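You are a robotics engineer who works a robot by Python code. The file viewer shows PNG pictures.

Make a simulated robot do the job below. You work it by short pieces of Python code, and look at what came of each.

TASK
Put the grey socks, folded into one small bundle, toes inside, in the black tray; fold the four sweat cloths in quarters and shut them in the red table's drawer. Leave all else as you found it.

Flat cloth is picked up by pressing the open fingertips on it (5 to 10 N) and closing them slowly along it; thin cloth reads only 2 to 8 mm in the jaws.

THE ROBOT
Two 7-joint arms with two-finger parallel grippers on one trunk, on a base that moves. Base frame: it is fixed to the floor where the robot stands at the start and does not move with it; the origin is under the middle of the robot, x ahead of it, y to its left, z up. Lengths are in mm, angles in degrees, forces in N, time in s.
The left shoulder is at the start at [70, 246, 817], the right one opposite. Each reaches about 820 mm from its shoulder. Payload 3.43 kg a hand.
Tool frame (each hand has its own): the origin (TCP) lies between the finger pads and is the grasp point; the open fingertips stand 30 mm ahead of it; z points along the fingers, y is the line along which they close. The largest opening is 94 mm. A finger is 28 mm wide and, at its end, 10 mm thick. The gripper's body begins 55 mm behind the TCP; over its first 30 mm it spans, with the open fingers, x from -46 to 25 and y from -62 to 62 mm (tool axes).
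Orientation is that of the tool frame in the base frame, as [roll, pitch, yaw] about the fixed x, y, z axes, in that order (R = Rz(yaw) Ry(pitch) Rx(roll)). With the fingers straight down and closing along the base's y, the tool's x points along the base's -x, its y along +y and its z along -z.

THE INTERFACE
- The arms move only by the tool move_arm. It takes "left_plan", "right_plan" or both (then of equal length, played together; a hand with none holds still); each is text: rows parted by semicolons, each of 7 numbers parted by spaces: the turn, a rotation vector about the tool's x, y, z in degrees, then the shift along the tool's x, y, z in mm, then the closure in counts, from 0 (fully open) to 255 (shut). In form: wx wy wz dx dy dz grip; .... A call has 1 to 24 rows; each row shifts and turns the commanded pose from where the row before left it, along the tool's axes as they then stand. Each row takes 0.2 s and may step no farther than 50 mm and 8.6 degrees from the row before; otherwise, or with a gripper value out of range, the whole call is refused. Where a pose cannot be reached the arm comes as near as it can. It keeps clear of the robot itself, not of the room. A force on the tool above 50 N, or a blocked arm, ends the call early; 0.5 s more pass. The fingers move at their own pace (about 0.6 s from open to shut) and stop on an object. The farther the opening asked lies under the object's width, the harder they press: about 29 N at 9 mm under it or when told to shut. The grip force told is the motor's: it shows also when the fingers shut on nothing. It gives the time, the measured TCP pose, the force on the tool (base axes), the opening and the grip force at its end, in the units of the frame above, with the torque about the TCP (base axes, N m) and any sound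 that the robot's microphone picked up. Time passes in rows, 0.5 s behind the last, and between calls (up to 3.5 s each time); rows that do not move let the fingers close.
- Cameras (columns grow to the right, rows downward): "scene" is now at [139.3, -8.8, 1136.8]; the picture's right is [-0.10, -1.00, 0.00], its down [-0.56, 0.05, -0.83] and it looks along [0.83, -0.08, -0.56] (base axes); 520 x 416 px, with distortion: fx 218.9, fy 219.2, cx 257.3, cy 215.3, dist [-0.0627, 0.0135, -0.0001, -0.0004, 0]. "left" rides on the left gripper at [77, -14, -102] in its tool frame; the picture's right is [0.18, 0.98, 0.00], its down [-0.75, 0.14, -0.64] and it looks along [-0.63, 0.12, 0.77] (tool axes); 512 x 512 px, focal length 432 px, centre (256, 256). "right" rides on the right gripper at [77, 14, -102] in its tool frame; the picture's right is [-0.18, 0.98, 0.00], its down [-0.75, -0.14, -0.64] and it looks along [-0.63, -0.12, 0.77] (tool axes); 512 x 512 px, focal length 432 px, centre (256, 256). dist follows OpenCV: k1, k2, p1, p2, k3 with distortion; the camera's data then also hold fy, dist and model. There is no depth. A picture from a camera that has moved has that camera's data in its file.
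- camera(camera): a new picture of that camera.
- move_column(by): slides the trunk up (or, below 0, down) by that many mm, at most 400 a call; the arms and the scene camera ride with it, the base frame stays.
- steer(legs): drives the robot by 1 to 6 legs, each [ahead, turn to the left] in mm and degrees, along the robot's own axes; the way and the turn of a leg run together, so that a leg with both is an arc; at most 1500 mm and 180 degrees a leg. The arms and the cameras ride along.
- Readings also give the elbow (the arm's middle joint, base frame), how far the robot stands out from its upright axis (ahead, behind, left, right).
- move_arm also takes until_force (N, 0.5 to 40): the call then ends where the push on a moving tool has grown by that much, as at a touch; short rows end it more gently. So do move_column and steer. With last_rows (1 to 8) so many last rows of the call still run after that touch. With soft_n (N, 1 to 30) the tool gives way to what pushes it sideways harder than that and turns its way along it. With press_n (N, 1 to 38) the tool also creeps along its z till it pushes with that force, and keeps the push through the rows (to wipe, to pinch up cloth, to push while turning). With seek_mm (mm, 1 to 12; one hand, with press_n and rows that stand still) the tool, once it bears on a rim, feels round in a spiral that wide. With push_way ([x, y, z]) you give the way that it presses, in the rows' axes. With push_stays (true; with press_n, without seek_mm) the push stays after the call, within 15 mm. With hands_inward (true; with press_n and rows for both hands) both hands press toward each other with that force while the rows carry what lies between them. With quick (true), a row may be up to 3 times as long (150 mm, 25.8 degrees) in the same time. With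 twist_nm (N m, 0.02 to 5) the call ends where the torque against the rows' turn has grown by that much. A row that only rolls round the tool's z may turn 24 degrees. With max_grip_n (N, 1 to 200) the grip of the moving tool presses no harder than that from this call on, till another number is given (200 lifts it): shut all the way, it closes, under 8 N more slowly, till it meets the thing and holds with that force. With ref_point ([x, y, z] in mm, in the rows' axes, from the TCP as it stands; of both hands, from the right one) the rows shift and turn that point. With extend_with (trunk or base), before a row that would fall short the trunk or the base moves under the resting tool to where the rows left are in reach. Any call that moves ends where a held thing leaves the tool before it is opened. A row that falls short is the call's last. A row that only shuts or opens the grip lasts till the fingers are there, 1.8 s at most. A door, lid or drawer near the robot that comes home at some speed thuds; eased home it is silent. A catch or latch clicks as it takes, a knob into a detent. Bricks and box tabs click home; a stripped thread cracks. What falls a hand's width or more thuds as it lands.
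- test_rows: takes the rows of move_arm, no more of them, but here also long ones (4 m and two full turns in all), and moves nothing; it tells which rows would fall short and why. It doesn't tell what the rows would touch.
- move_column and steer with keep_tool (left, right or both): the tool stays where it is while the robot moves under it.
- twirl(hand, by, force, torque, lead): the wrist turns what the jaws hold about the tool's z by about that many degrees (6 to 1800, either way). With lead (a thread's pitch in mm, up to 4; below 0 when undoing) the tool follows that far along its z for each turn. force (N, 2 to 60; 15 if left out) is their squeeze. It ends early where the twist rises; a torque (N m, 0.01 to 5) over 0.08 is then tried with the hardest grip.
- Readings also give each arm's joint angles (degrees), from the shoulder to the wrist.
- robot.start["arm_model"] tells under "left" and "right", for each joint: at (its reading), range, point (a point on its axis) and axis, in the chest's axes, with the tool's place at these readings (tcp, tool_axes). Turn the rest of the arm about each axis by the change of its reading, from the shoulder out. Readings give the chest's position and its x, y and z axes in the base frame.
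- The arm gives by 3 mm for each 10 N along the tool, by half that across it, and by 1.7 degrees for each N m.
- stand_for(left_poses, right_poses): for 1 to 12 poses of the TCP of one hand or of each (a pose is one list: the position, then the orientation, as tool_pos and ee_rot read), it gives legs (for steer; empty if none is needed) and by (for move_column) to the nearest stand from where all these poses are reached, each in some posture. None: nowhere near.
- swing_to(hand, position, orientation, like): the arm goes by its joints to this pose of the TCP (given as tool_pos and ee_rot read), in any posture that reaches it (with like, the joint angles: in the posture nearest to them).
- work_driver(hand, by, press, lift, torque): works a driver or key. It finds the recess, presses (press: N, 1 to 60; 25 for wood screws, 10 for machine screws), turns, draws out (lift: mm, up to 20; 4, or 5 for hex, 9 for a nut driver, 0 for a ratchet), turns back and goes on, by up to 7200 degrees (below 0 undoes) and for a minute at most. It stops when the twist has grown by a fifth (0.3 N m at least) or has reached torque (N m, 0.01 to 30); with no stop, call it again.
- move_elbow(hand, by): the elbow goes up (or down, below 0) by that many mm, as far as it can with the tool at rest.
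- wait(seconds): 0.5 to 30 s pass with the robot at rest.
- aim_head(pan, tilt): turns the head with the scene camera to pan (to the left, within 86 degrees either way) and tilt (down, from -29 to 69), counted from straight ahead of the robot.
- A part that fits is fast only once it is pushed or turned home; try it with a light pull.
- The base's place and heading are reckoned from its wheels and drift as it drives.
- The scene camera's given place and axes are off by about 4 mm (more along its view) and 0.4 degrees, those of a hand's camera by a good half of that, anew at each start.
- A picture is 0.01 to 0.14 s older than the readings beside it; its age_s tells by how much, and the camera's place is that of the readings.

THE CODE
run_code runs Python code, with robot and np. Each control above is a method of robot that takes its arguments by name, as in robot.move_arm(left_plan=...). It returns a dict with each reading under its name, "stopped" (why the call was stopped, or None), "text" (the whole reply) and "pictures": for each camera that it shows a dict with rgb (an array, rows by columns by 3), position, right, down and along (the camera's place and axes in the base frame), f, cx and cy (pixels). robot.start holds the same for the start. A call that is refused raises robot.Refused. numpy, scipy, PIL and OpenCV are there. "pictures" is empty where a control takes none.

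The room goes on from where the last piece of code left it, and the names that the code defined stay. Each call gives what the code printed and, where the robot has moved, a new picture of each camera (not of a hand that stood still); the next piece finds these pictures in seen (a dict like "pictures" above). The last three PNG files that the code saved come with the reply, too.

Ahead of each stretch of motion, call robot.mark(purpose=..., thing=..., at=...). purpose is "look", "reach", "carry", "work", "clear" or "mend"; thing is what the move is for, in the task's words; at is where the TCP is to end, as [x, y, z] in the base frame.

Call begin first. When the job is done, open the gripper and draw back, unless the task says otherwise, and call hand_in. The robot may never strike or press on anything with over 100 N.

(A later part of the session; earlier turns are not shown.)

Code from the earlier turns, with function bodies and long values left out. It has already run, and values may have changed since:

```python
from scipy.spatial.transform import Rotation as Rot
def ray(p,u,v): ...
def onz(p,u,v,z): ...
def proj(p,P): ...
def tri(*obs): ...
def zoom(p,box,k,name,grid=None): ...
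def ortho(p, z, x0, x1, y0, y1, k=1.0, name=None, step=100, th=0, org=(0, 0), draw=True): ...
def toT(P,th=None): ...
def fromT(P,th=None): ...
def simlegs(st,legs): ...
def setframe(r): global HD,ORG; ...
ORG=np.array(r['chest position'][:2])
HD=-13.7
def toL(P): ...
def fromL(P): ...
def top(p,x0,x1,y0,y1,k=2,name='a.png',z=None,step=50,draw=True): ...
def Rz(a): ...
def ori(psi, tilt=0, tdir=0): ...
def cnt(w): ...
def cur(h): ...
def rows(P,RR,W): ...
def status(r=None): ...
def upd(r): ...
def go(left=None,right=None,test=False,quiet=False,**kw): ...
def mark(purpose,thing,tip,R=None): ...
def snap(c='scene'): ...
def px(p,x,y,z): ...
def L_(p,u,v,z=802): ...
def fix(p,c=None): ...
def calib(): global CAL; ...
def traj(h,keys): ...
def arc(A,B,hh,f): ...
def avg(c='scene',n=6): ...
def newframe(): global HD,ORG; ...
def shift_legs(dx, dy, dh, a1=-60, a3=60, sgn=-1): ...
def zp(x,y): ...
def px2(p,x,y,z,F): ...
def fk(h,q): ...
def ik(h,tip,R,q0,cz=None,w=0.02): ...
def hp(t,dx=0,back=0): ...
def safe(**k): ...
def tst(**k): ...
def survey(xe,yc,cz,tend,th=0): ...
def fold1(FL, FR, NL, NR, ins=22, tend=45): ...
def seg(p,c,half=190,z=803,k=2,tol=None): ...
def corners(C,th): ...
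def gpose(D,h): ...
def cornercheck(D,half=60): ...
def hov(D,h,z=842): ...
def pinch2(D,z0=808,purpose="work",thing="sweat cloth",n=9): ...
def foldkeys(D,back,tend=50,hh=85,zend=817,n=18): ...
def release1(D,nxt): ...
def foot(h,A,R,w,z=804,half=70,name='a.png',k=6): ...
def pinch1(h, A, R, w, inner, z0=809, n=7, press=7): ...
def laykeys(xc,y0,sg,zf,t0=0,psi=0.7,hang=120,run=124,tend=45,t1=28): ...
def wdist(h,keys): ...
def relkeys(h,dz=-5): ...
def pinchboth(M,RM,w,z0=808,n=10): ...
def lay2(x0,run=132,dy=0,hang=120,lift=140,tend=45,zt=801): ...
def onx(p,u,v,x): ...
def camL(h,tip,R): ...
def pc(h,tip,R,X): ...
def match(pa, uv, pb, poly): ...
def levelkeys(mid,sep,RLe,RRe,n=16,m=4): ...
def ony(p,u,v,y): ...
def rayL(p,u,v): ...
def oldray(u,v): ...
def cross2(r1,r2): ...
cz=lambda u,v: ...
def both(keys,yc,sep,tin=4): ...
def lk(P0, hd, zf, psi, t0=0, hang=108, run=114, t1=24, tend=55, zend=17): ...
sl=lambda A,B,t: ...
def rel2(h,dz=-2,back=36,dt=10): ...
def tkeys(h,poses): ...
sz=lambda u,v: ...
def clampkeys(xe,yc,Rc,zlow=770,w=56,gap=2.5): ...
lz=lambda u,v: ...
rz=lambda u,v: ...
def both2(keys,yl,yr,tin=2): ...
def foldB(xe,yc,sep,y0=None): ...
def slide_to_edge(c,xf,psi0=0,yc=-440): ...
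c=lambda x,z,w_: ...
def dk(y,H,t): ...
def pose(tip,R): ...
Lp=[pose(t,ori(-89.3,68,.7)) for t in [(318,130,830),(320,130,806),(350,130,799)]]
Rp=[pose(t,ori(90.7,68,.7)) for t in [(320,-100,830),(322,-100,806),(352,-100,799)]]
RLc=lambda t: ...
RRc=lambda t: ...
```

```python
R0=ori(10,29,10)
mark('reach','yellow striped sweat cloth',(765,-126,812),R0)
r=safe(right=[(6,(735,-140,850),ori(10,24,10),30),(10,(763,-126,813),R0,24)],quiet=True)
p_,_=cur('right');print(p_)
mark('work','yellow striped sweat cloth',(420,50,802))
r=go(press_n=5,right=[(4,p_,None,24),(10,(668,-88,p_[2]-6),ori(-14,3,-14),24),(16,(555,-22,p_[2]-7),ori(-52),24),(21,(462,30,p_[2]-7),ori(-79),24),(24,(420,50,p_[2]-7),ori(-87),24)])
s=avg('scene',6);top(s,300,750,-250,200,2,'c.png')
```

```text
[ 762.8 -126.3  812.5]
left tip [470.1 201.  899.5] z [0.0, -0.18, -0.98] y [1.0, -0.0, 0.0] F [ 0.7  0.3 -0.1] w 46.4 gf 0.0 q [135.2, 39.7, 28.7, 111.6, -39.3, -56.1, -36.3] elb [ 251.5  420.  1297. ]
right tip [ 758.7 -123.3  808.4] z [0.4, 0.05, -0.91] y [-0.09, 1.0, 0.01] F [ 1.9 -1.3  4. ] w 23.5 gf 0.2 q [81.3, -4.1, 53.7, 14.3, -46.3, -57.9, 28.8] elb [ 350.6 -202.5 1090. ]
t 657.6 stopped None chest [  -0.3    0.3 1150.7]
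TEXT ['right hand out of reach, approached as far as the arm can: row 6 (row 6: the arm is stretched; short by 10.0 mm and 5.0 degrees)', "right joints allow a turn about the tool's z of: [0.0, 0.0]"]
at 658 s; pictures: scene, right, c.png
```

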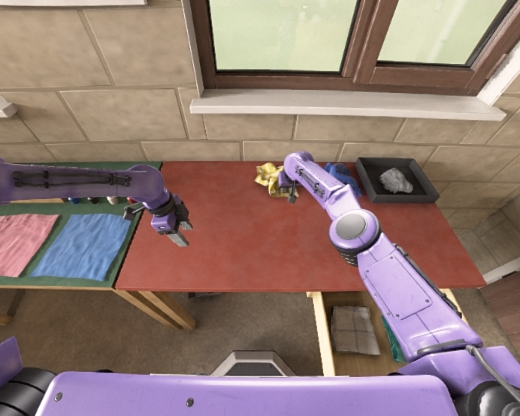

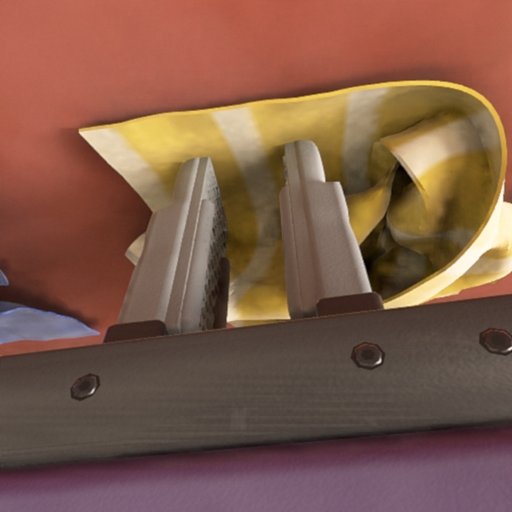

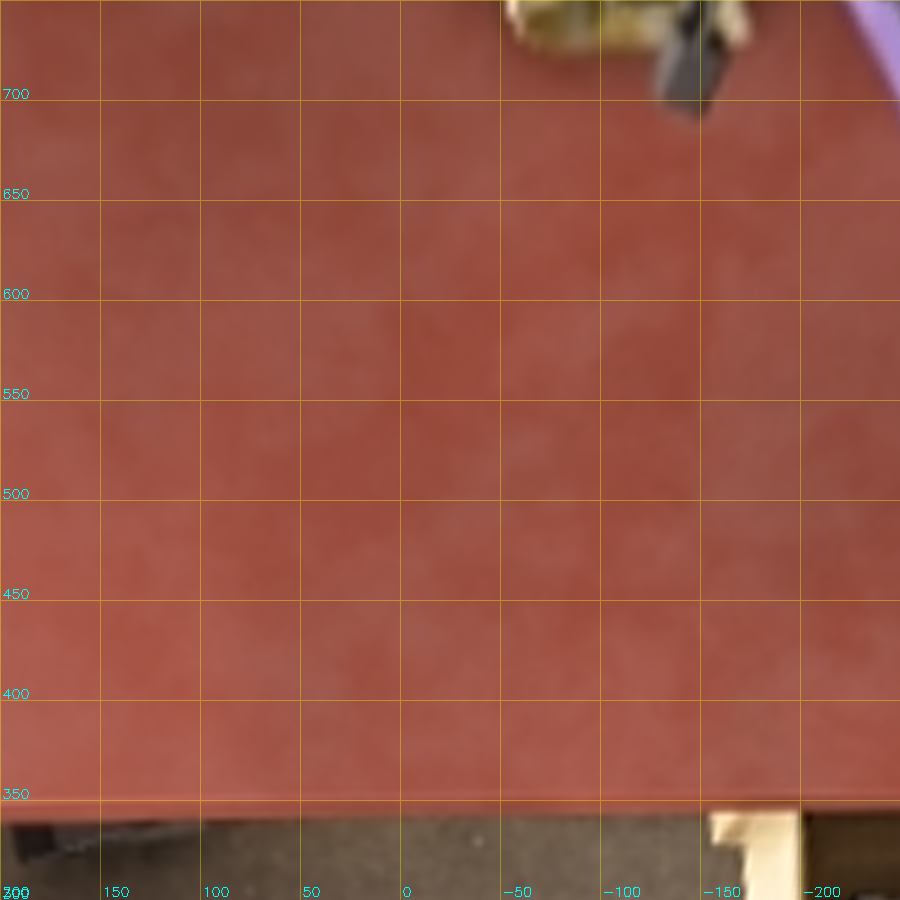

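```python
p_,R_=cur('right')
K=[(4,(712,-104,808),ori(0,22,0),24),(9,(630,-66,802.5),ori(-20,2,-20),24),(15,(535,-14,802),ori(-55),24),(20,(456,32,802),ori(-79),24),(23,(420,50,802),ori(-87),24)]
r=safe(press_n=5,right=K)
s=avg('scene',6);top(s,300,750,-250,200,2,'c.png')
```

```text
left tip [470.  200.5 899.7] z [0.0, -0.18, -0.98] y [1.0, -0.0, 0.0] F [ 0.8  0.7 -0.3] w 46.4 gf 0.1 q [135.2, 39.7, 28.7, 111.6, -39.3, -56.0, -36.3] elb [ 251.5  420.  1298. ]
right tip [423.4  49.1 802.1] z [0.0, -0.0, -1.0] y [1.0, 0.06, 0.0] F [ 1.3 -1.3  4.9] w 23.5 gf 0.0 q [124.4, -21.0, 32.9, 91.6, -18.4, -41.0, 157.0] elb [ 302.3 -127.4 1280. ]
t 662.7 stopped None chest [  -0.4   -0.2 1151.2]
TEXT ["right joints allow a turn about the tool's z of: [0.0, -360.0]"]
at 663 s; pictures: scene, right, c.png
```

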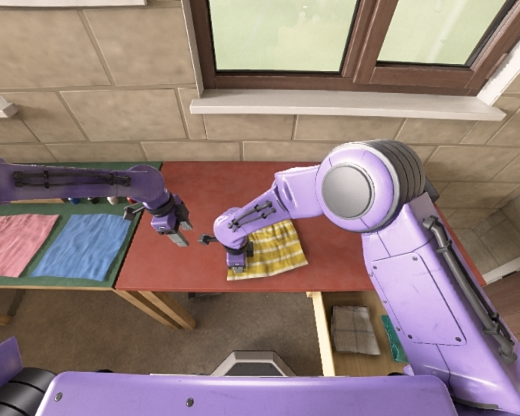

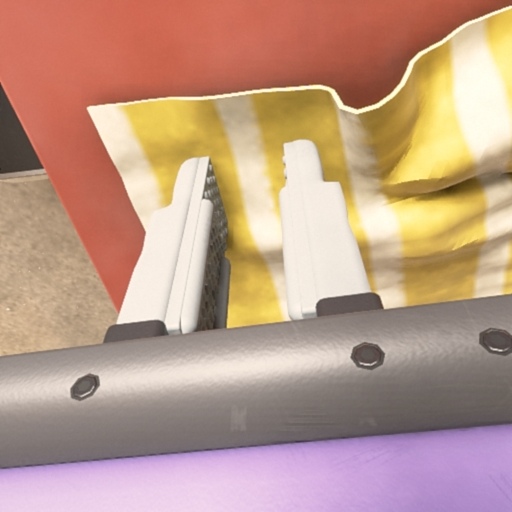

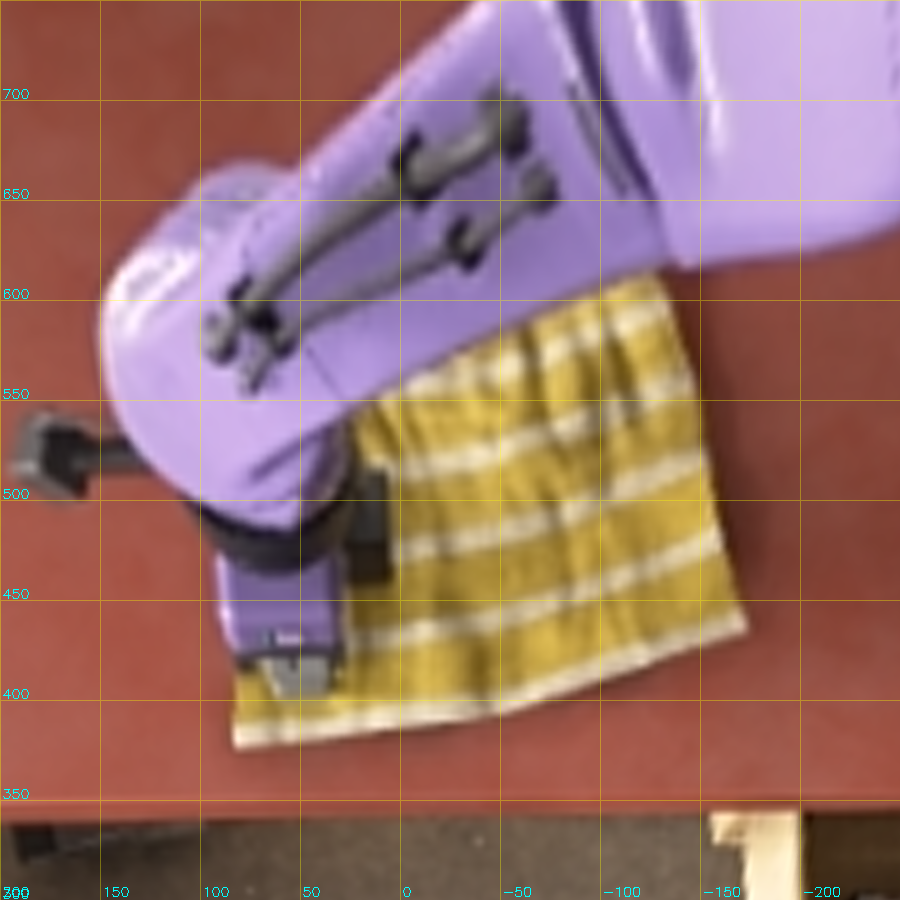

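```python
pr=avg('right',3);pl=avg('left',3);zoom(pl,(0,0,512,512),1.5,'a.png')
print(L_(pr,88,107,803),L_(pr,152,208,803),L_(pr,200,97,803),'edge',L_(pr,10,100,801),L_(pr,60,205,801),L_(pr,115,312,801))
uv=proj(s,fromL([376,83,802])[None])[0];print(uv);X,e=tri((pr,88,107),(s,*uv));print(toL(X),e)
for ps,y in ((-87,70),(-90,70),(-95,70)):
    go(test=True,right=[(5,(380,y,802),ori(ps),24)])
```

```text
[375.8  83.8 803. ] [384.8  45.3 803. ] [410.5  82.3 803. ] edge [351.9  88.4 801. ] [351.1  49.7 801. ] [351.7  -8.2 801. ]
[226.3 279.8]
[375.7  83.3 802.4] [0.4, 0.4]
right max step [11.2  0.1]
every row is in reach
right max step [11.2  0.7]
right hand would fall short: row 5 (row 5: the arm would meet the robot's body; short by 6.0 mm and 1.0 degrees; another posture of the arm reaches the last pose; with extend_with the robot looks for a place from which the rows are in reach)
right max step [11.2  1.7]
right hand would fall short: row 4, 5 (row 4: the arm would meet the robot's body; short by 8.0 mm and 1.0 degrees; another posture of the arm reaches the last pose; with extend_with the robot looks for a place from which the rows are in reach)
at 663 s; pictures: scene, a.png
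```

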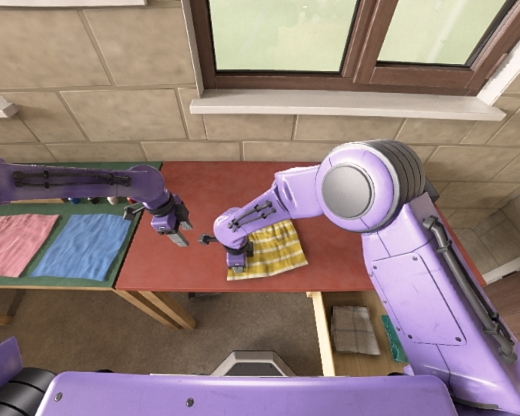

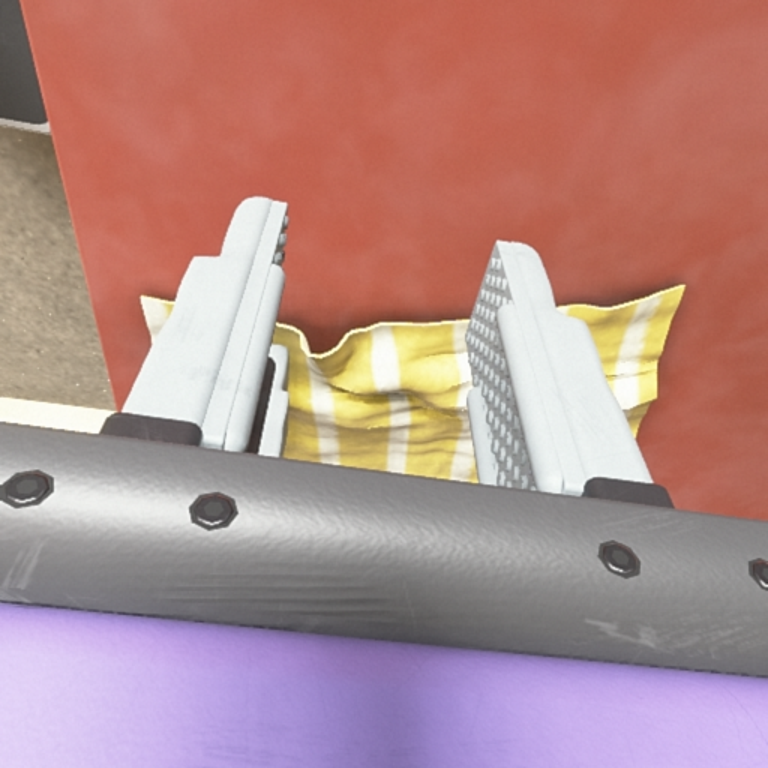

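```python
mark('work','yellow striped sweat cloth',(375,68,802))
r=safe(press_n=4,right=[(5,(375.5,68,802),ori(-87),24)])
pr=r['pictures']['right'];s=avg('scene',6);top(s,300,750,-250,200,2,'c.png')
```

```text
left tip [470.4 200.6 899.6] z [0.0, -0.18, -0.98] y [1.0, -0.0, 0.0] F [ 0.4  0.7 -0.3] w 46.4 gf 0.0 q [135.2, 39.7, 28.7, 111.6, -39.3, -56.0, -36.3] elb [ 251.5  420.  1298. ]
right tip [393.6  61.4 802.3] z [0.0, -0.0, -1.0] y [1.0, 0.05, 0.0] F [-0.8 -0.3  0.5] w 23.5 gf 0.1 q [125.2, -20.9, 37.0, 95.4, -25.1, -40.2, 165.8] elb [ 299.2 -127.  1284. ]
t 664.1 stopped stopped in row 5 (right hand): the arm was blocked (arm near the robot's body); the commanded pose is now the measured one chest [   0.1   -0.2 1151.3]
TEXT ["right joints allow a turn about the tool's z of: [0.0, -360.0]", 'stops so far: 1', "stopped in row 5 (right hand): the arm was blocked (arm near the robot's body); the commanded pose is now the measured one"]
Traceback (most recent call last):
  File "code211", line 3, in <module>
    pr=r['pictures']['right'];s=avg('scene',6);top(s,300,750,-250,200,2,'c.png')
       ~~~~~~~~~~~~~^^^^^^^^^
KeyError: 'right'
at 664 s; pictures: scene, right
```

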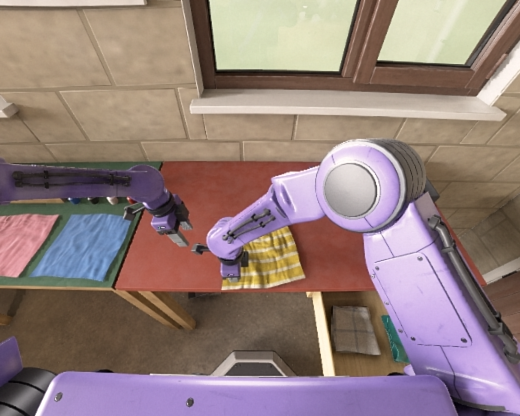

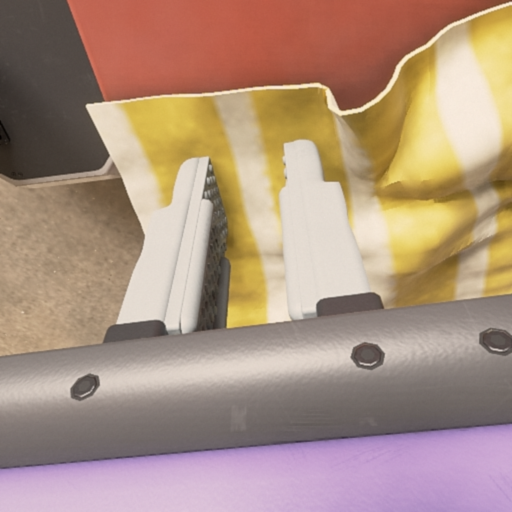

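```python
pr=avg('right',3);s=avg('scene',6);top(s,300,700,-250,150,2.5,'c.png')
print(L_(pr,86,105,803),L_(pr,152,215,803))
```

```text
[345.8  97.1 803. ] [353.9  54.9 803. ]
at 664 s; pictures: c.png
```

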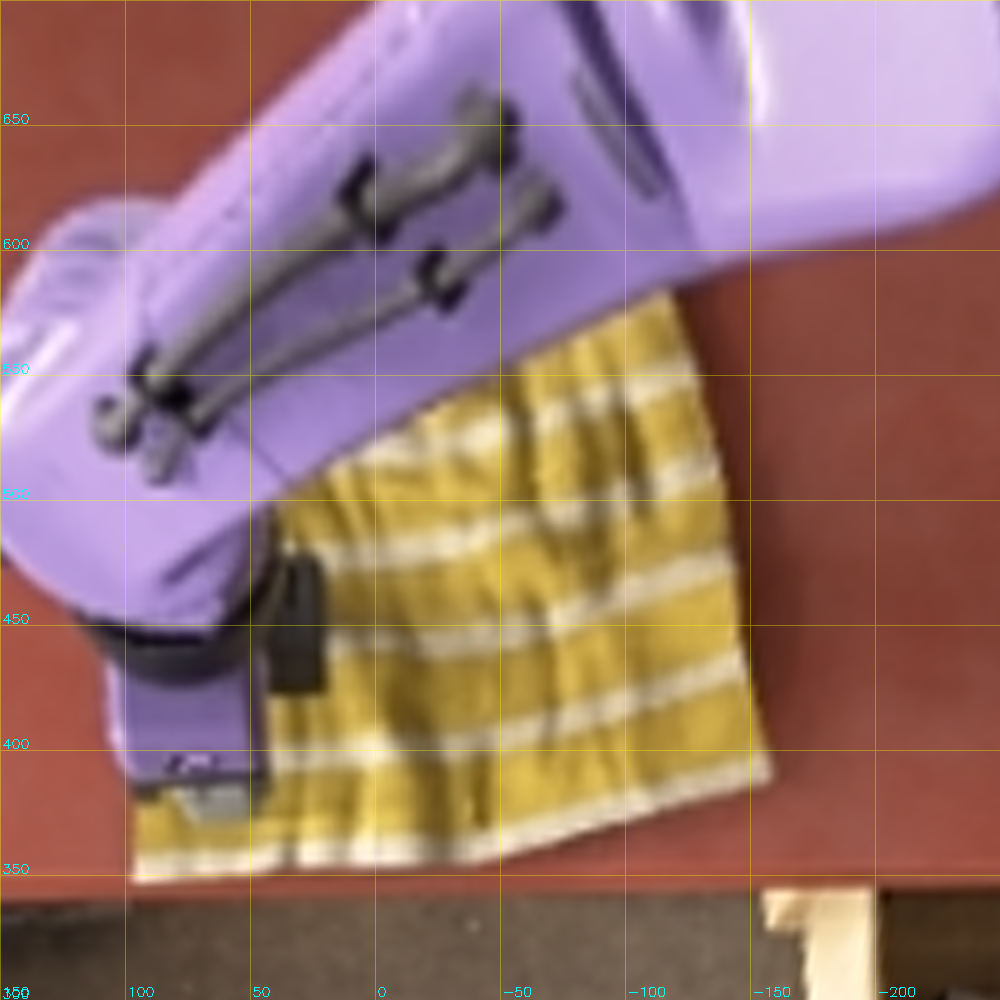

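```python
p,R=cur('right')
mark('reach','yellow striped sweat cloth',(418.5,-114,809))
r=safe(quiet=True,right=[(3,p+[8,-4,32],R,24),(10,(425,-70,850),ori(-32),24),(15,(418.5,-114,818),ori(10),24),(17,(418.5,-114,807),ori(15),24)],
       left=[(4,(466,192,895),ori(-90,8,-90),40),(14,(400,78,826),ori(-86),24),(17,(398,72,807),ori(-85),24)])
pl,_=cur('left');pr_,_=cur('right');print(pl,pr_)
mark('work','yellow striped sweat cloth',(375,-106,802))
r=safe(press_n=4,left=[(4,pl,None,24),(11,(383.5,92,pl[2]),ori(-89.3),24)],right=[(4,pr_,None,24),(11,(375,-108,pr_[2]),ori(0.7),24)])
s=avg('scene',6);top(s,300,700,-250,200,2.3,'c.png')
```

```text
[398.3  71.9 807.2] [ 419.1 -114.3  806.8]
left tip [383.2  91.1 801.6] z [-0.0, -0.0, -1.0] y [1.0, 0.02, -0.0] F [ 1.2 -1.8  3.1] w 24.3 gf 0.1 q [128.2, 3.5, 29.0, 118.3, -52.8, -32.6, -6.2] elb [ 313.2  249.7 1310. ]
right tip [ 375.1 -107.4  802.3] z [0.0, -0.0, -1.0] y [-0.01, 1.0, -0.0] F [1.3 0.6 3.3] w 23.5 gf 0.0 q [122.3, 16.8, 34.9, 121.4, -67.4, -44.9, 94.5] elb [ 321.5 -314.2 1281. ]
t 670.8 stopped None chest [  -0.2   -0.5 1150.7]
TEXT ["left joints allow a turn about the tool's z of: [190.0, -120.0]", "right joints allow a turn about the tool's z of: [140.0, -280.0]", 'stops so far: 1']
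at 671 s; pictures: scene, right, left, c.png
```

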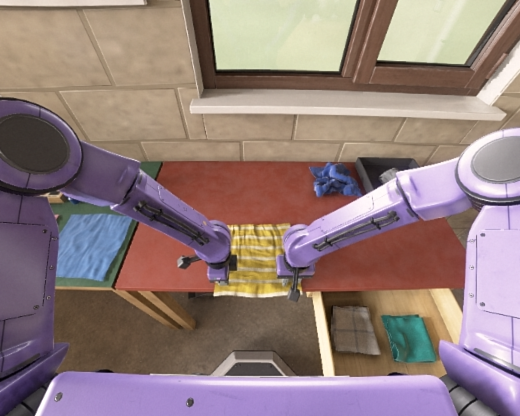

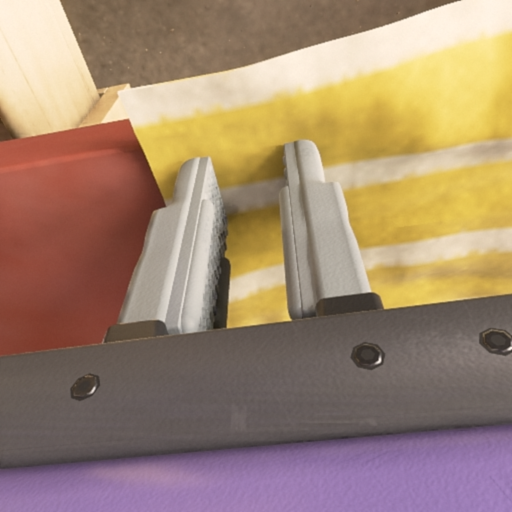

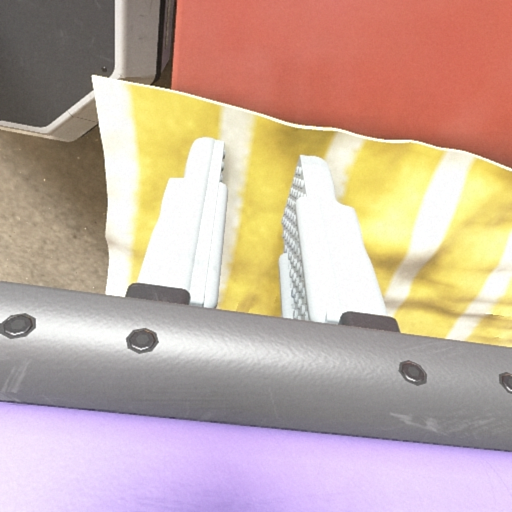

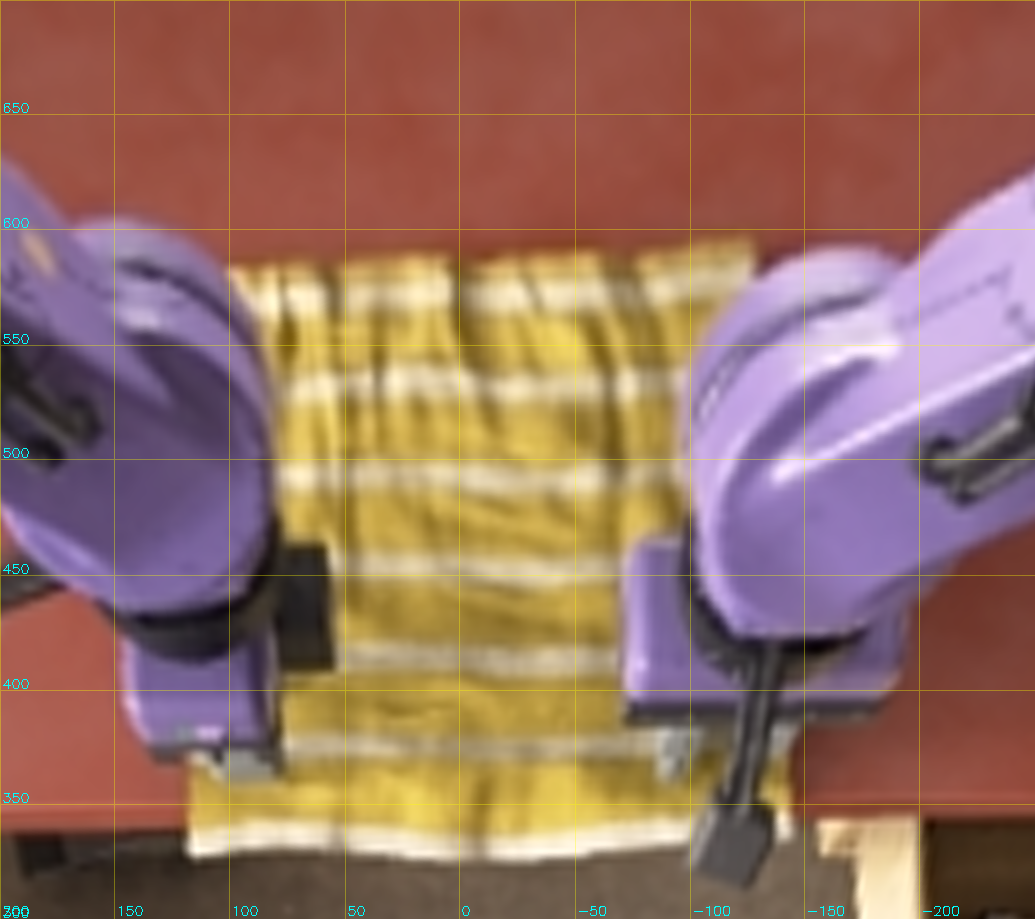

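```python
pL=avg('left',3);pR=avg('right',3)
print('A',L_(pL,92,75,802),'edge',L_(pL,172,88,801),'B',L_(pR,118,92,802),'edge',L_(pR,129,119,801),L_(pR,0,141,801))
for nm,p_,uv,q in(('A',pL,(92,75),(327,117)),('B',pR,(118,92),(334,-145))):
    w=proj(s,fromL([*q,800])[None])[0];X,e=tri((p_,*uv),(s,*w));print(nm,toL(X).round(1),e)
yL,yR=103,-129
KL=[(3,(390,96,832),ori(-89.3,2,.7),24),(8,(395,yL-4,834),RLc(25),22),(13,(368,yL-3,833),RLc(50),20),(17,(322,yL,826),RLc(66),24),(19,(313,yL,810),RLc(68),34),(21,(316,yL,797),RLc(68),36)]
KR=[(3,(384,-108,832),ori(8,2,.7),24),(8,(396,-112,836),ori(45,18,.7),22),(13,(376,-116,832),ori(80,44,.7),20),(17,(326,yR+6,824),RRc(64),24),(19,(316,yR,808),RRc(68),34),(21,(318,yR,797),RRc(68),36)]
print(wdist('left',KL),wdist('right',KR));t=go(left=KL,right=KR,test=True)
```

```text
A [327.  118.9 802. ] edge [350.2 119.5 801. ] B [ 336.2 -143.   802. ] edge [ 345.2 -143.1  801. ] [ 345.  -187.7  801. ]
A [326.7 117.5 799.5] [0.6, 0.6]
B [ 339.2 -148.   787.5] [1.2, 1.2]
[373. 368. 363. 360. 346. 333. 320. 309. 299. 286. 276. 269. 265. 264.
 264. 266. 271. 281. 290. 299. 305. 311.] [359. 355. 352. 350. 343. 335. 326. 318. 309. 295. 283. 272. 263. 256.
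 253. 252. 256. 266. 276. 287. 293. 298.]
left max step [15.  5.]
right max step [17.   8.7]
left hand would fall short: row 15 (row 15: the arm would meet the robot's body; short by 11.0 mm and 3.0 degrees; another posture of the arm reaches the last pose; with extend_with the robot looks for a place from which the rows are in reach)
right hand would fall short: row 16, 17, 18 (row 16: the arm would meet the robot's body; short by 18.0 mm and 6.0 degrees; another posture of the arm reaches the last pose; with extend_with the robot looks for a place from which the rows are in reach)
at 671 s; pictures: scene
```

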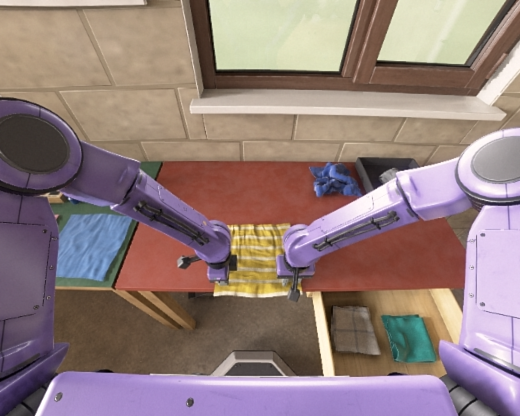

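```python
mark('reach','yellow striped sweat cloth',(318,-129,797),RRc(68))
r=robot.move_column(by=55);upd(r);newframe();status(r)
KL=[(5,(385,yL-4,850),RLc(22),24),(10,(355,yL,840),RLc(50),26),(14,(318,yL,822),RLc(66),32),(17,(314,yL,797),RLc(68),38)]
KR=[(5,(380,-114,852),ori(34,16,.7),24),(10,(360,-122,842),ori(68,38,.7),26),(14,(324,yR,824),ori(88,60,.7),32),(17,(318,yR,797),RRc(68),38)]
print(wdist('left',KL),wdist('right',KR));t=go(left=KL,right=KR,test=True)
```

```text
left tip [382.4  92.5 855. ] z [-0.0, -0.0, -1.0] y [1.0, 0.02, -0.0] F [ 0.8 -0.4 -0.5] w 24.3 gf 0.1 q [128.3, 3.1, 28.7, 118.4, -52.5, -32.0, -6.5] elb [ 313.5  247.3 1365. ]
right tip [ 374.5 -107.4  855.1] z [0.0, -0.0, -1.0] y [-0.01, 1.0, -0.0] F [-0.3 -1.  -0.8] w 23.5 gf 0.1 q [121.9, 17.0, 34.8, 121.4, -67.8, -44.9, 94.7] elb [ 321.5 -314.6 1334. ]
t 672.1 stopped None chest [   0.     0.  1205.6]
TEXT ['stops so far: 1']
[372. 359. 346. 334. 324. 315. 302. 293. 288. 287. 291. 298. 307. 318.
 331. 341. 350. 359.] [359. 351. 342. 334. 325. 316. 305. 295. 286. 279. 274. 275. 280. 289.
 302. 317. 332. 348.]
left max step [12.2  5.6]
right max step [12.9  8.1]
every row is in reach
at 672 s; pictures: scene, right, left
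```

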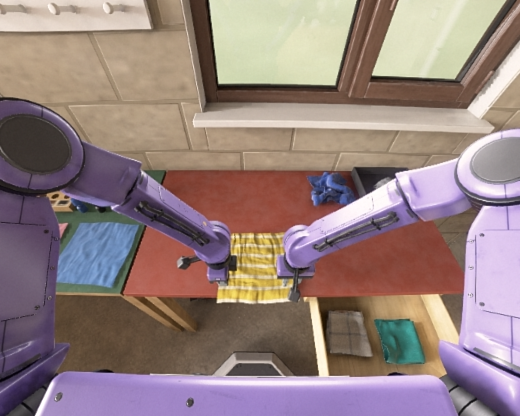

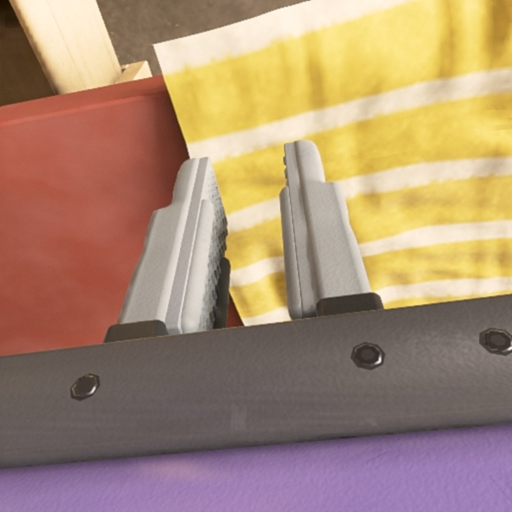

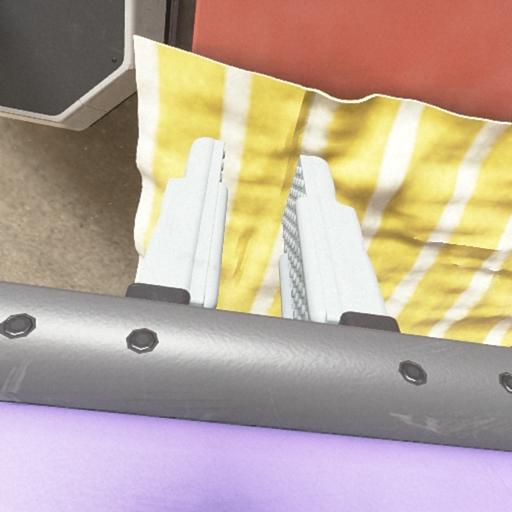

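```python
KL[-1]=(17,(316,yL,803),RLc(68),36);KR[-1]=(17,(321,yR,803),RRc(68),36)
r=safe(left=KL,right=KR)
pL=avg('left',3);pR=avg('right',3);s=avg('scene',6);top(s,280,480,-200,170,3,'c.png')
```

```text
left tip [316.6 103.4 802.8] z [0.93, 0.01, -0.37] y [0.37, 0.0, 0.93] F [ 1.3 -5.2 -1.1] w 36.5 gf 0.0 q [79.7, -16.0, 19.9, 122.4, -93.6, -153.9, 147.3] elb [ 335.2  156.8 1130. ]
right tip [ 320.8 -128.4  803.7] z [0.93, 0.01, -0.37] y [-0.37, 0.0, -0.93] F [ 1.9 -1.5  2.2] w 36.5 gf 0.0 q [79.3, -9.5, 17.5, 124.7, -99.1, -156.8, 148.0] elb [ 343.8 -189.  1126. ]
t 676.6 stopped None chest [  -0.2    0.2 1206.2]
TEXT ["left joints allow a turn about the tool's z of: [320.0, -90.0]", "right joints allow a turn about the tool's z of: [80.0, -320.0]", 'stops so far: 1']
at 677 s; pictures: scene, right, left, c.png
```

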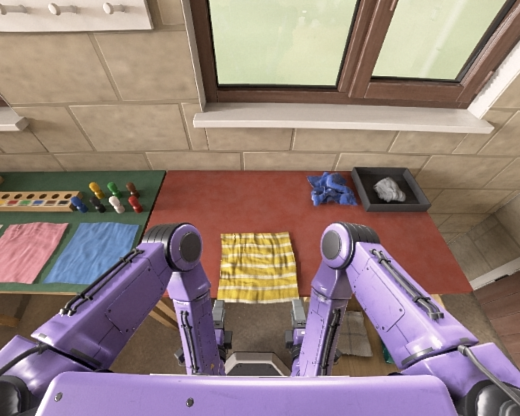

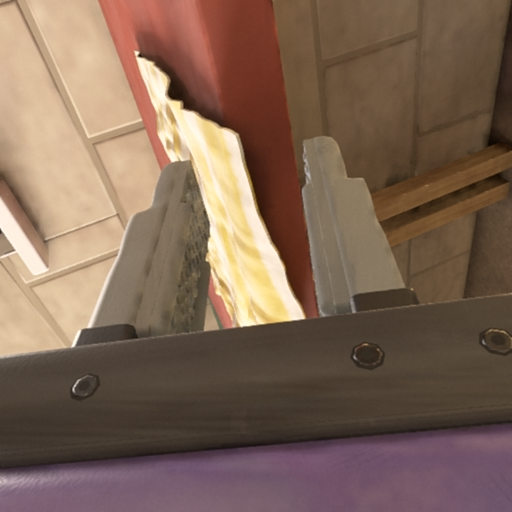

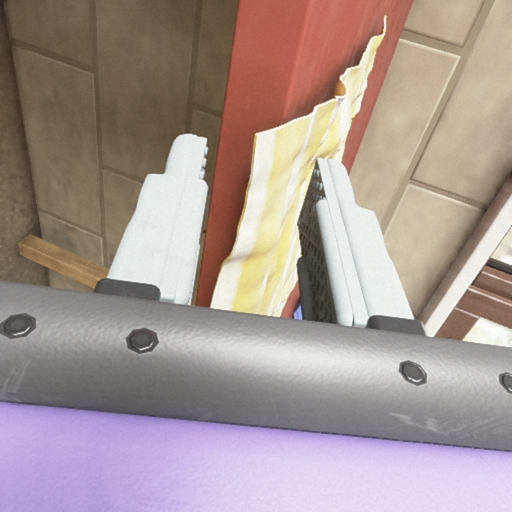

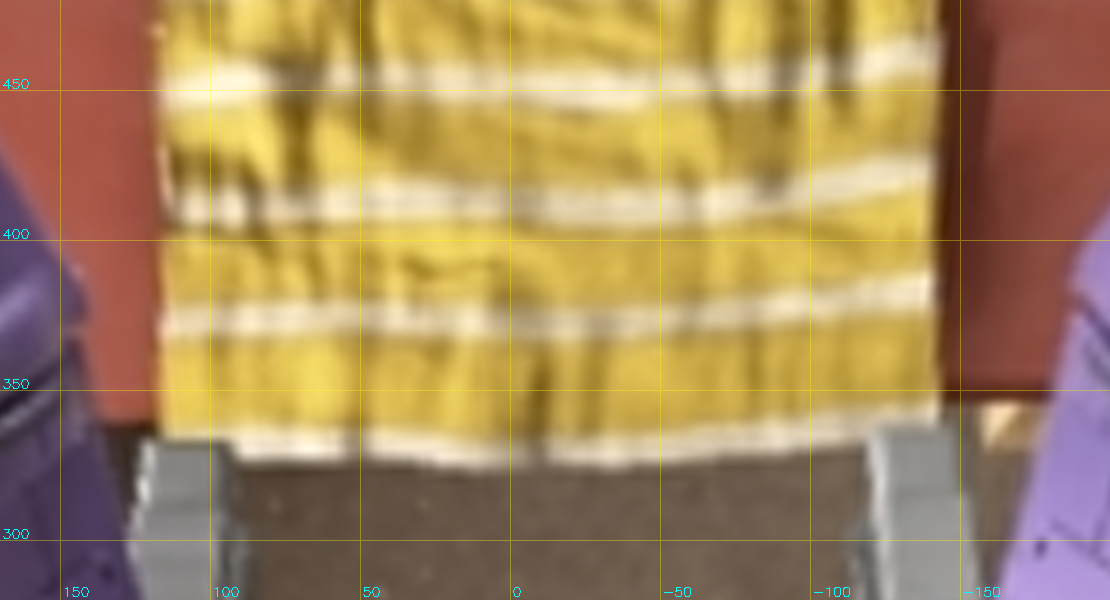

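```python
def onxf(p,u,v,x):
    o,d=ray(p,u,v);o=toL(o);d=toL(np.array(d)+fromL([0,0,0]));return (o+d*(x-o[0])/d[0]).round(1)
print('A',ony(pL,255,133,117),'B',ony(pR,238,133,-143))
for nm,p_,uv,q in(('A',pL,(255,133),(327,117)),('B',pR,(238,133),(338,-143))):
    w=proj(s,fromL([*q,800])[None])[0];X,e=tri((p_,*uv),(s,*w));print(nm,toL(X).round(1),e)
for nm,p_,yy in(('L',pL,(160,130)),('R',pR,(-180,-150))):
    for x in ((350,) if nm=='L' else (353,)):
        print(nm,[proj(p_,fromL([x,y,z])[None])[0].round() for y in yy for z in (801,780)])
zoom(pL,(150,0,400,250),3,'a.png');zoom(pR,(120,0,370,250),3,'b.png')
```

```text
A [326.3 117.  794.6] B [ 333.9 -143.   802.3]
A [328.1 117.1 794.4] [0.9, 0.9]
B [ 337.2 -142.1  801.7] [0.6, 0.6]
L [array([323.,  -6.]), array([265., -22.]), array([300.,  86.]), array([249.,  69.])]
R [array([198.,   9.]), array([256.,  -8.]), array([220.,  98.]), array([271.,  81.])]
at 677 s; pictures: a.png, b.png
```

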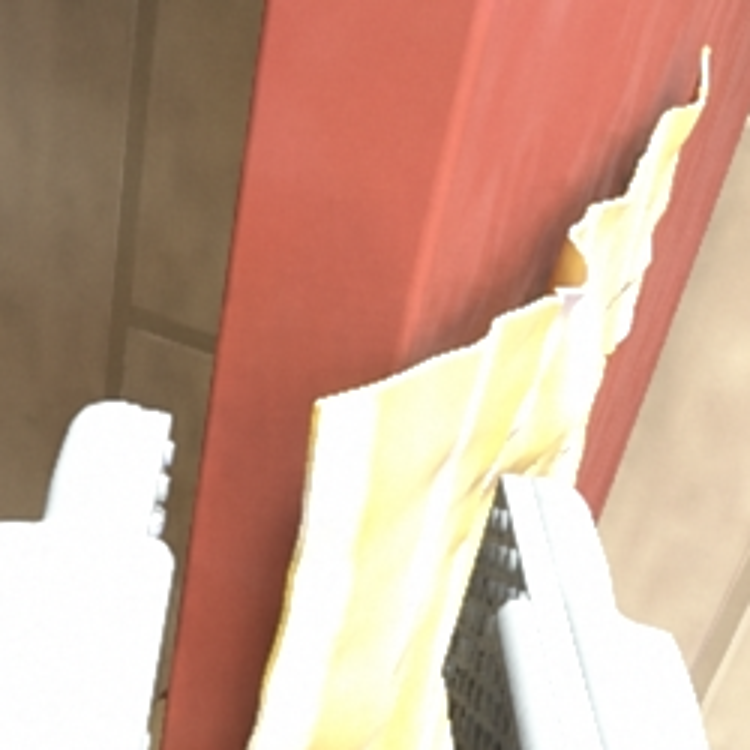

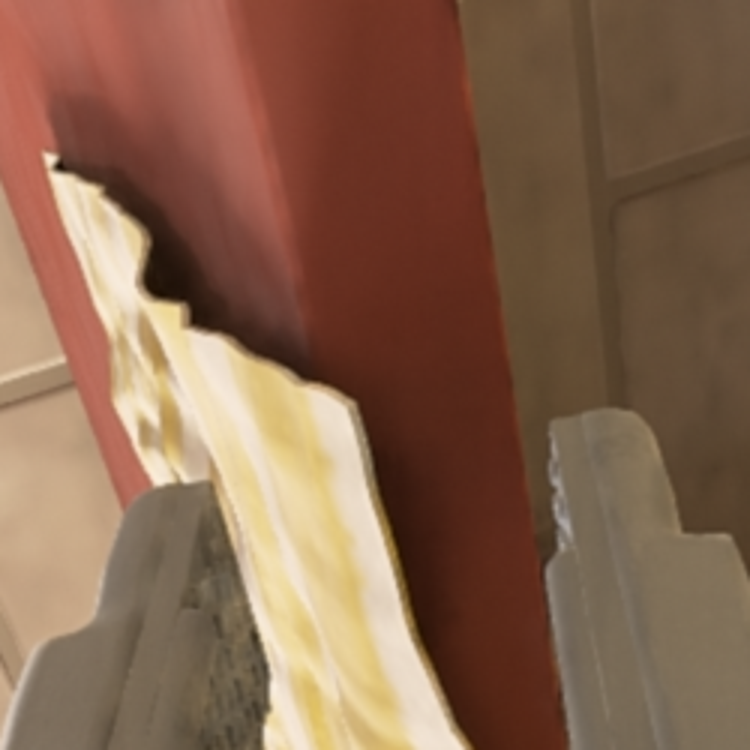

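```python
def eclamp(xe,yc,Rc,z0=787,t0=0):
    yv=Rc[:,1]*-np.sign(Rc[2,1]);c=lambda x,z,w:np.array([x,yc,z])-yv*w/2
    return [(t0+4,c(xe,z0,34),Rc,34),(t0+6,c(xe,796,20),Rc,20),(t0+7,c(xe,799,4),Rc,0),(t0+10,None,None,0)]
mark('reach','yellow striped sweat cloth',(351,-129,800),RRc(68))
r=safe(left=eclamp(346,103,RLc(68),783),right=eclamp(351,-129.5,RRc(68),787))
```

```text
left tip [346.8 103.  801.8] z [0.93, 0.01, -0.37] y [0.37, 0.01, 0.93] F [ 2.7 -4.1  1.1] w 1.9 gf 28.8 q [82.0, -11.3, 21.1, 120.9, -105.7, -144.6, 135.4] elb [ 345.1  179.1 1139. ]
right tip [ 353.2 -128.9  803.2] z [0.93, 0.02, -0.37] y [-0.37, -0.01, -0.93] F [ 4.1 -1.7 11.3] w 1.9 gf 29.0 q [84.3, -11.1, 16.1, 123.4, -109.7, -142.0, 137.3] elb [ 347.5 -182.2 1150. ]
t 678.7 stopped None chest [  -0.7    0.2 1205.7]
TEXT ["left joints allow a turn about the tool's z of: [310.0, -90.0]", "right joints allow a turn about the tool's z of: [80.0, -310.0]", 'stops so far: 1']
at 679 s; pictures: scene, right, left
```

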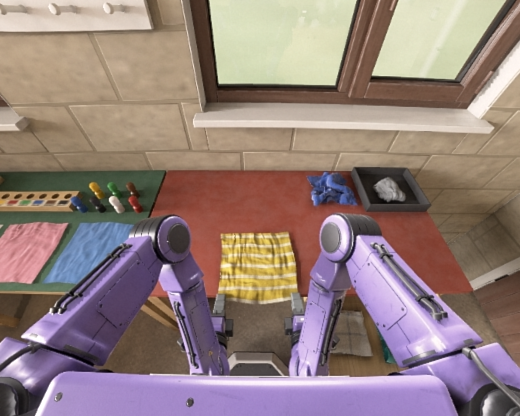

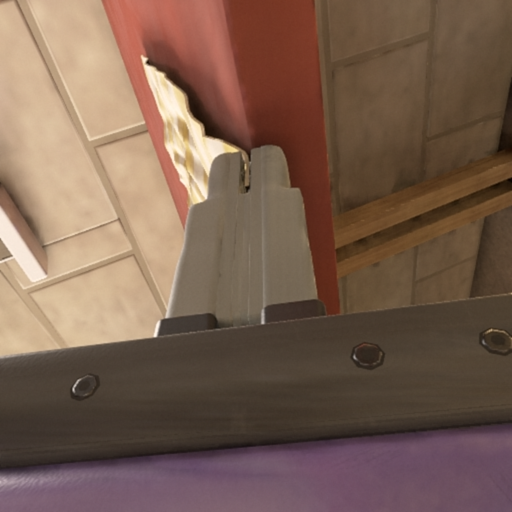

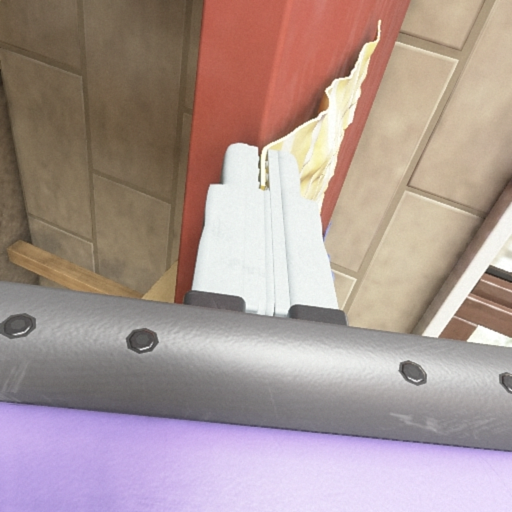

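```python
def lift2(yc0,sep0,yc,sep,xl=346,xr=353):
    KL=[];KR=[]
    for n,x,z,t,f in [(2,None,824,68,0),(8,402,900,42,.25),(14,440,1005,14,.7),(19,425,1095,0,1)]:
        c=yc0+(yc-yc0)*f;s_=sep0+(sep-sep0)*min(1,f*1.3);Rt=Rot.from_rotvec([0,-np.radians(t),0]).as_matrix()
        KL.append((n,(x or xl-1,c+s_/2,z),Rt@ori(-90,3*f,-90),0));KR.append((n,(x or xr-2,c-s_/2,z+1),Rt@ori(90,3*f,90),0))
    return dict(left=KL,right=KR)
K=lift2(-13,232,-55,244);print(wdist('left',K['left']).min(),wdist('right',K['right']).min())
mark('work','yellow striped sweat cloth',(425,-177,1095))
r=safe(**K)
s=avg('scene',4);zoom(s,(170,120,420,320),4,'a.png')
```

```text
277.0 254.0
left tip [ 426.8   64.3 1095.7] z [0.0, -0.06, -1.0] y [1.0, -0.0, 0.0] F [ 0.7 -4.1 -1.1] w 1.9 gf 29.0 q [140.9, 26.0, 54.0, 109.8, -24.2, -80.2, -6.1] elb [ 254.3  351.9 1406. ]
right tip [ 427.1 -175.9 1094.2] z [-0.01, 0.07, -1.0] y [-1.0, 0.0, 0.01] F [ 0.2  4.3 -0.2] w 1.9 gf 28.8 q [149.3, 42.8, 41.9, 116.9, -26.4, -84.5, -15.5] elb [ 204.1 -428.3 1390. ]
t 684.1 stopped None chest [  -0.2   -0.1 1206.7]
TEXT ["left joints allow a turn about the tool's z of: [230.0, -230.0]", "right joints allow a turn about the tool's z of: [230.0, -220.0]", 'stops so far: 1']
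at 684 s; pictures: scene, right, left, a.png
```

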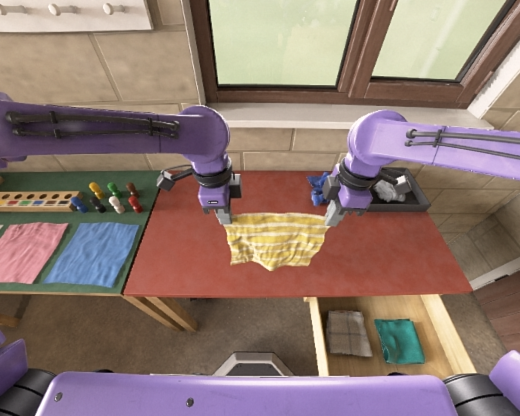

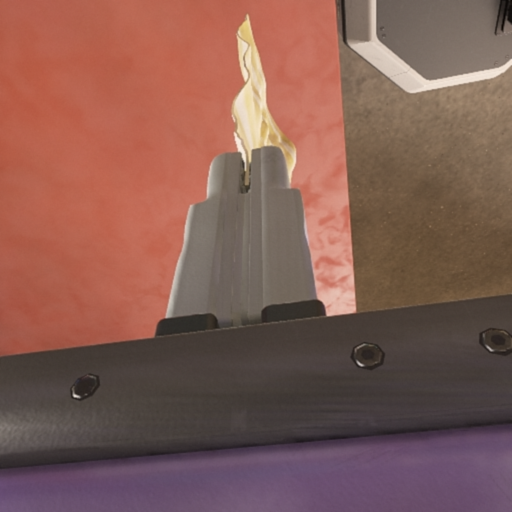

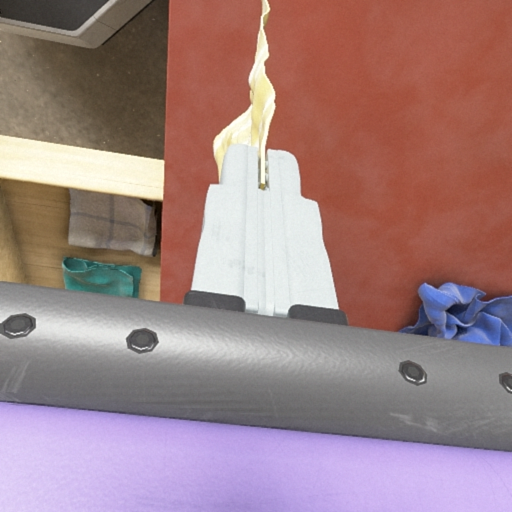

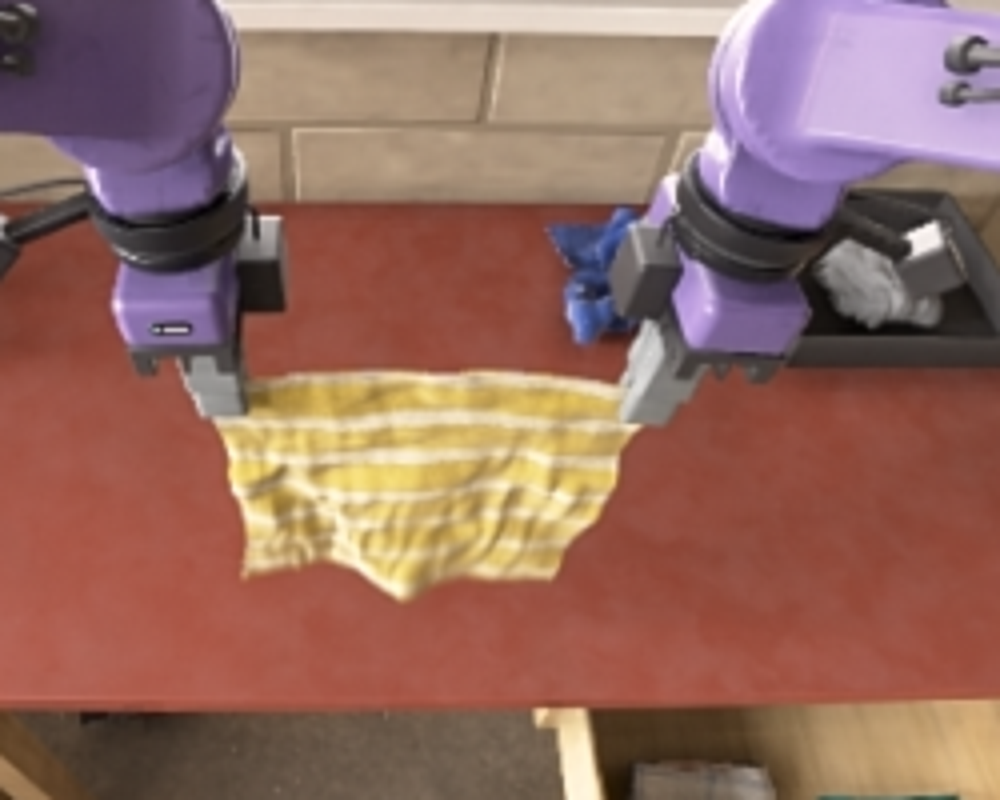

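```python
pL=avg('left',3);pR=avg('right',3)
print(onxf(s,170+243/4,120+577/4,425),onxf(s,170+553/4,120+580/4,425))
print(match(pR,(247,15),s,[(305,262),(312,268)]),tri((pR,247,15),(s,170+553/4,120+580/4))[1],toL(tri((pR,247,15),(s,170+553/4,120+580/4))[0]))
```

```text
[425.   73.3 862.9] [ 425. -172.  864.]
(array([ 430. , -169.5,  861.9]), 0.1, array([307.2, 263.9])) [2.5, 2.5] [ 428.1 -171.1  861.9]
at 687 s; pictures: none, as the robot has not moved
```

```python
K=both([(4,412,250,0),(6,408,230,0),(10,464,212,0),(12,498,192,0),(16,540,152,0),(20,574,114,0)],-55,238,tin=3)
mark('work','yellow striped sweat cloth',(574,-174,916))
r=safe(**K)
s=avg('scene',6);top(s,350,700,-250,150,2.5,'c.png')
```

```text
left tip [573.7  66.  914.3] z [-0.0, -0.06, -1.0] y [1.0, 0.01, -0.0] F [ 0.5 -6.1 -0.6] w 1.9 gf 28.5 q [108.2, 11.7, 48.7, 73.6, -36.8, -70.2, -24.3] elb [ 349.3  282.8 1278. ]
right tip [ 575.2 -175.3  916.3] z [-0.0, 0.05, -1.0] y [-1.0, -0.0, -0.0] F [-0.1  6.  -0.1] w 1.9 gf 28.6 q [111.8, 26.4, 44.7, 81.2, -40.1, -69.4, -32.9] elb [ 326.6 -356.4 1287. ]
t 691.2 stopped None chest [   0.2    0.  1206.2]
TEXT ["left joints allow a turn about the tool's z of: [160.0, -230.0]", "right joints allow a turn about the tool's z of: [260.0, -150.0]", 'stops so far: 1']
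at 691 s; pictures: scene, right, left, c.png
```

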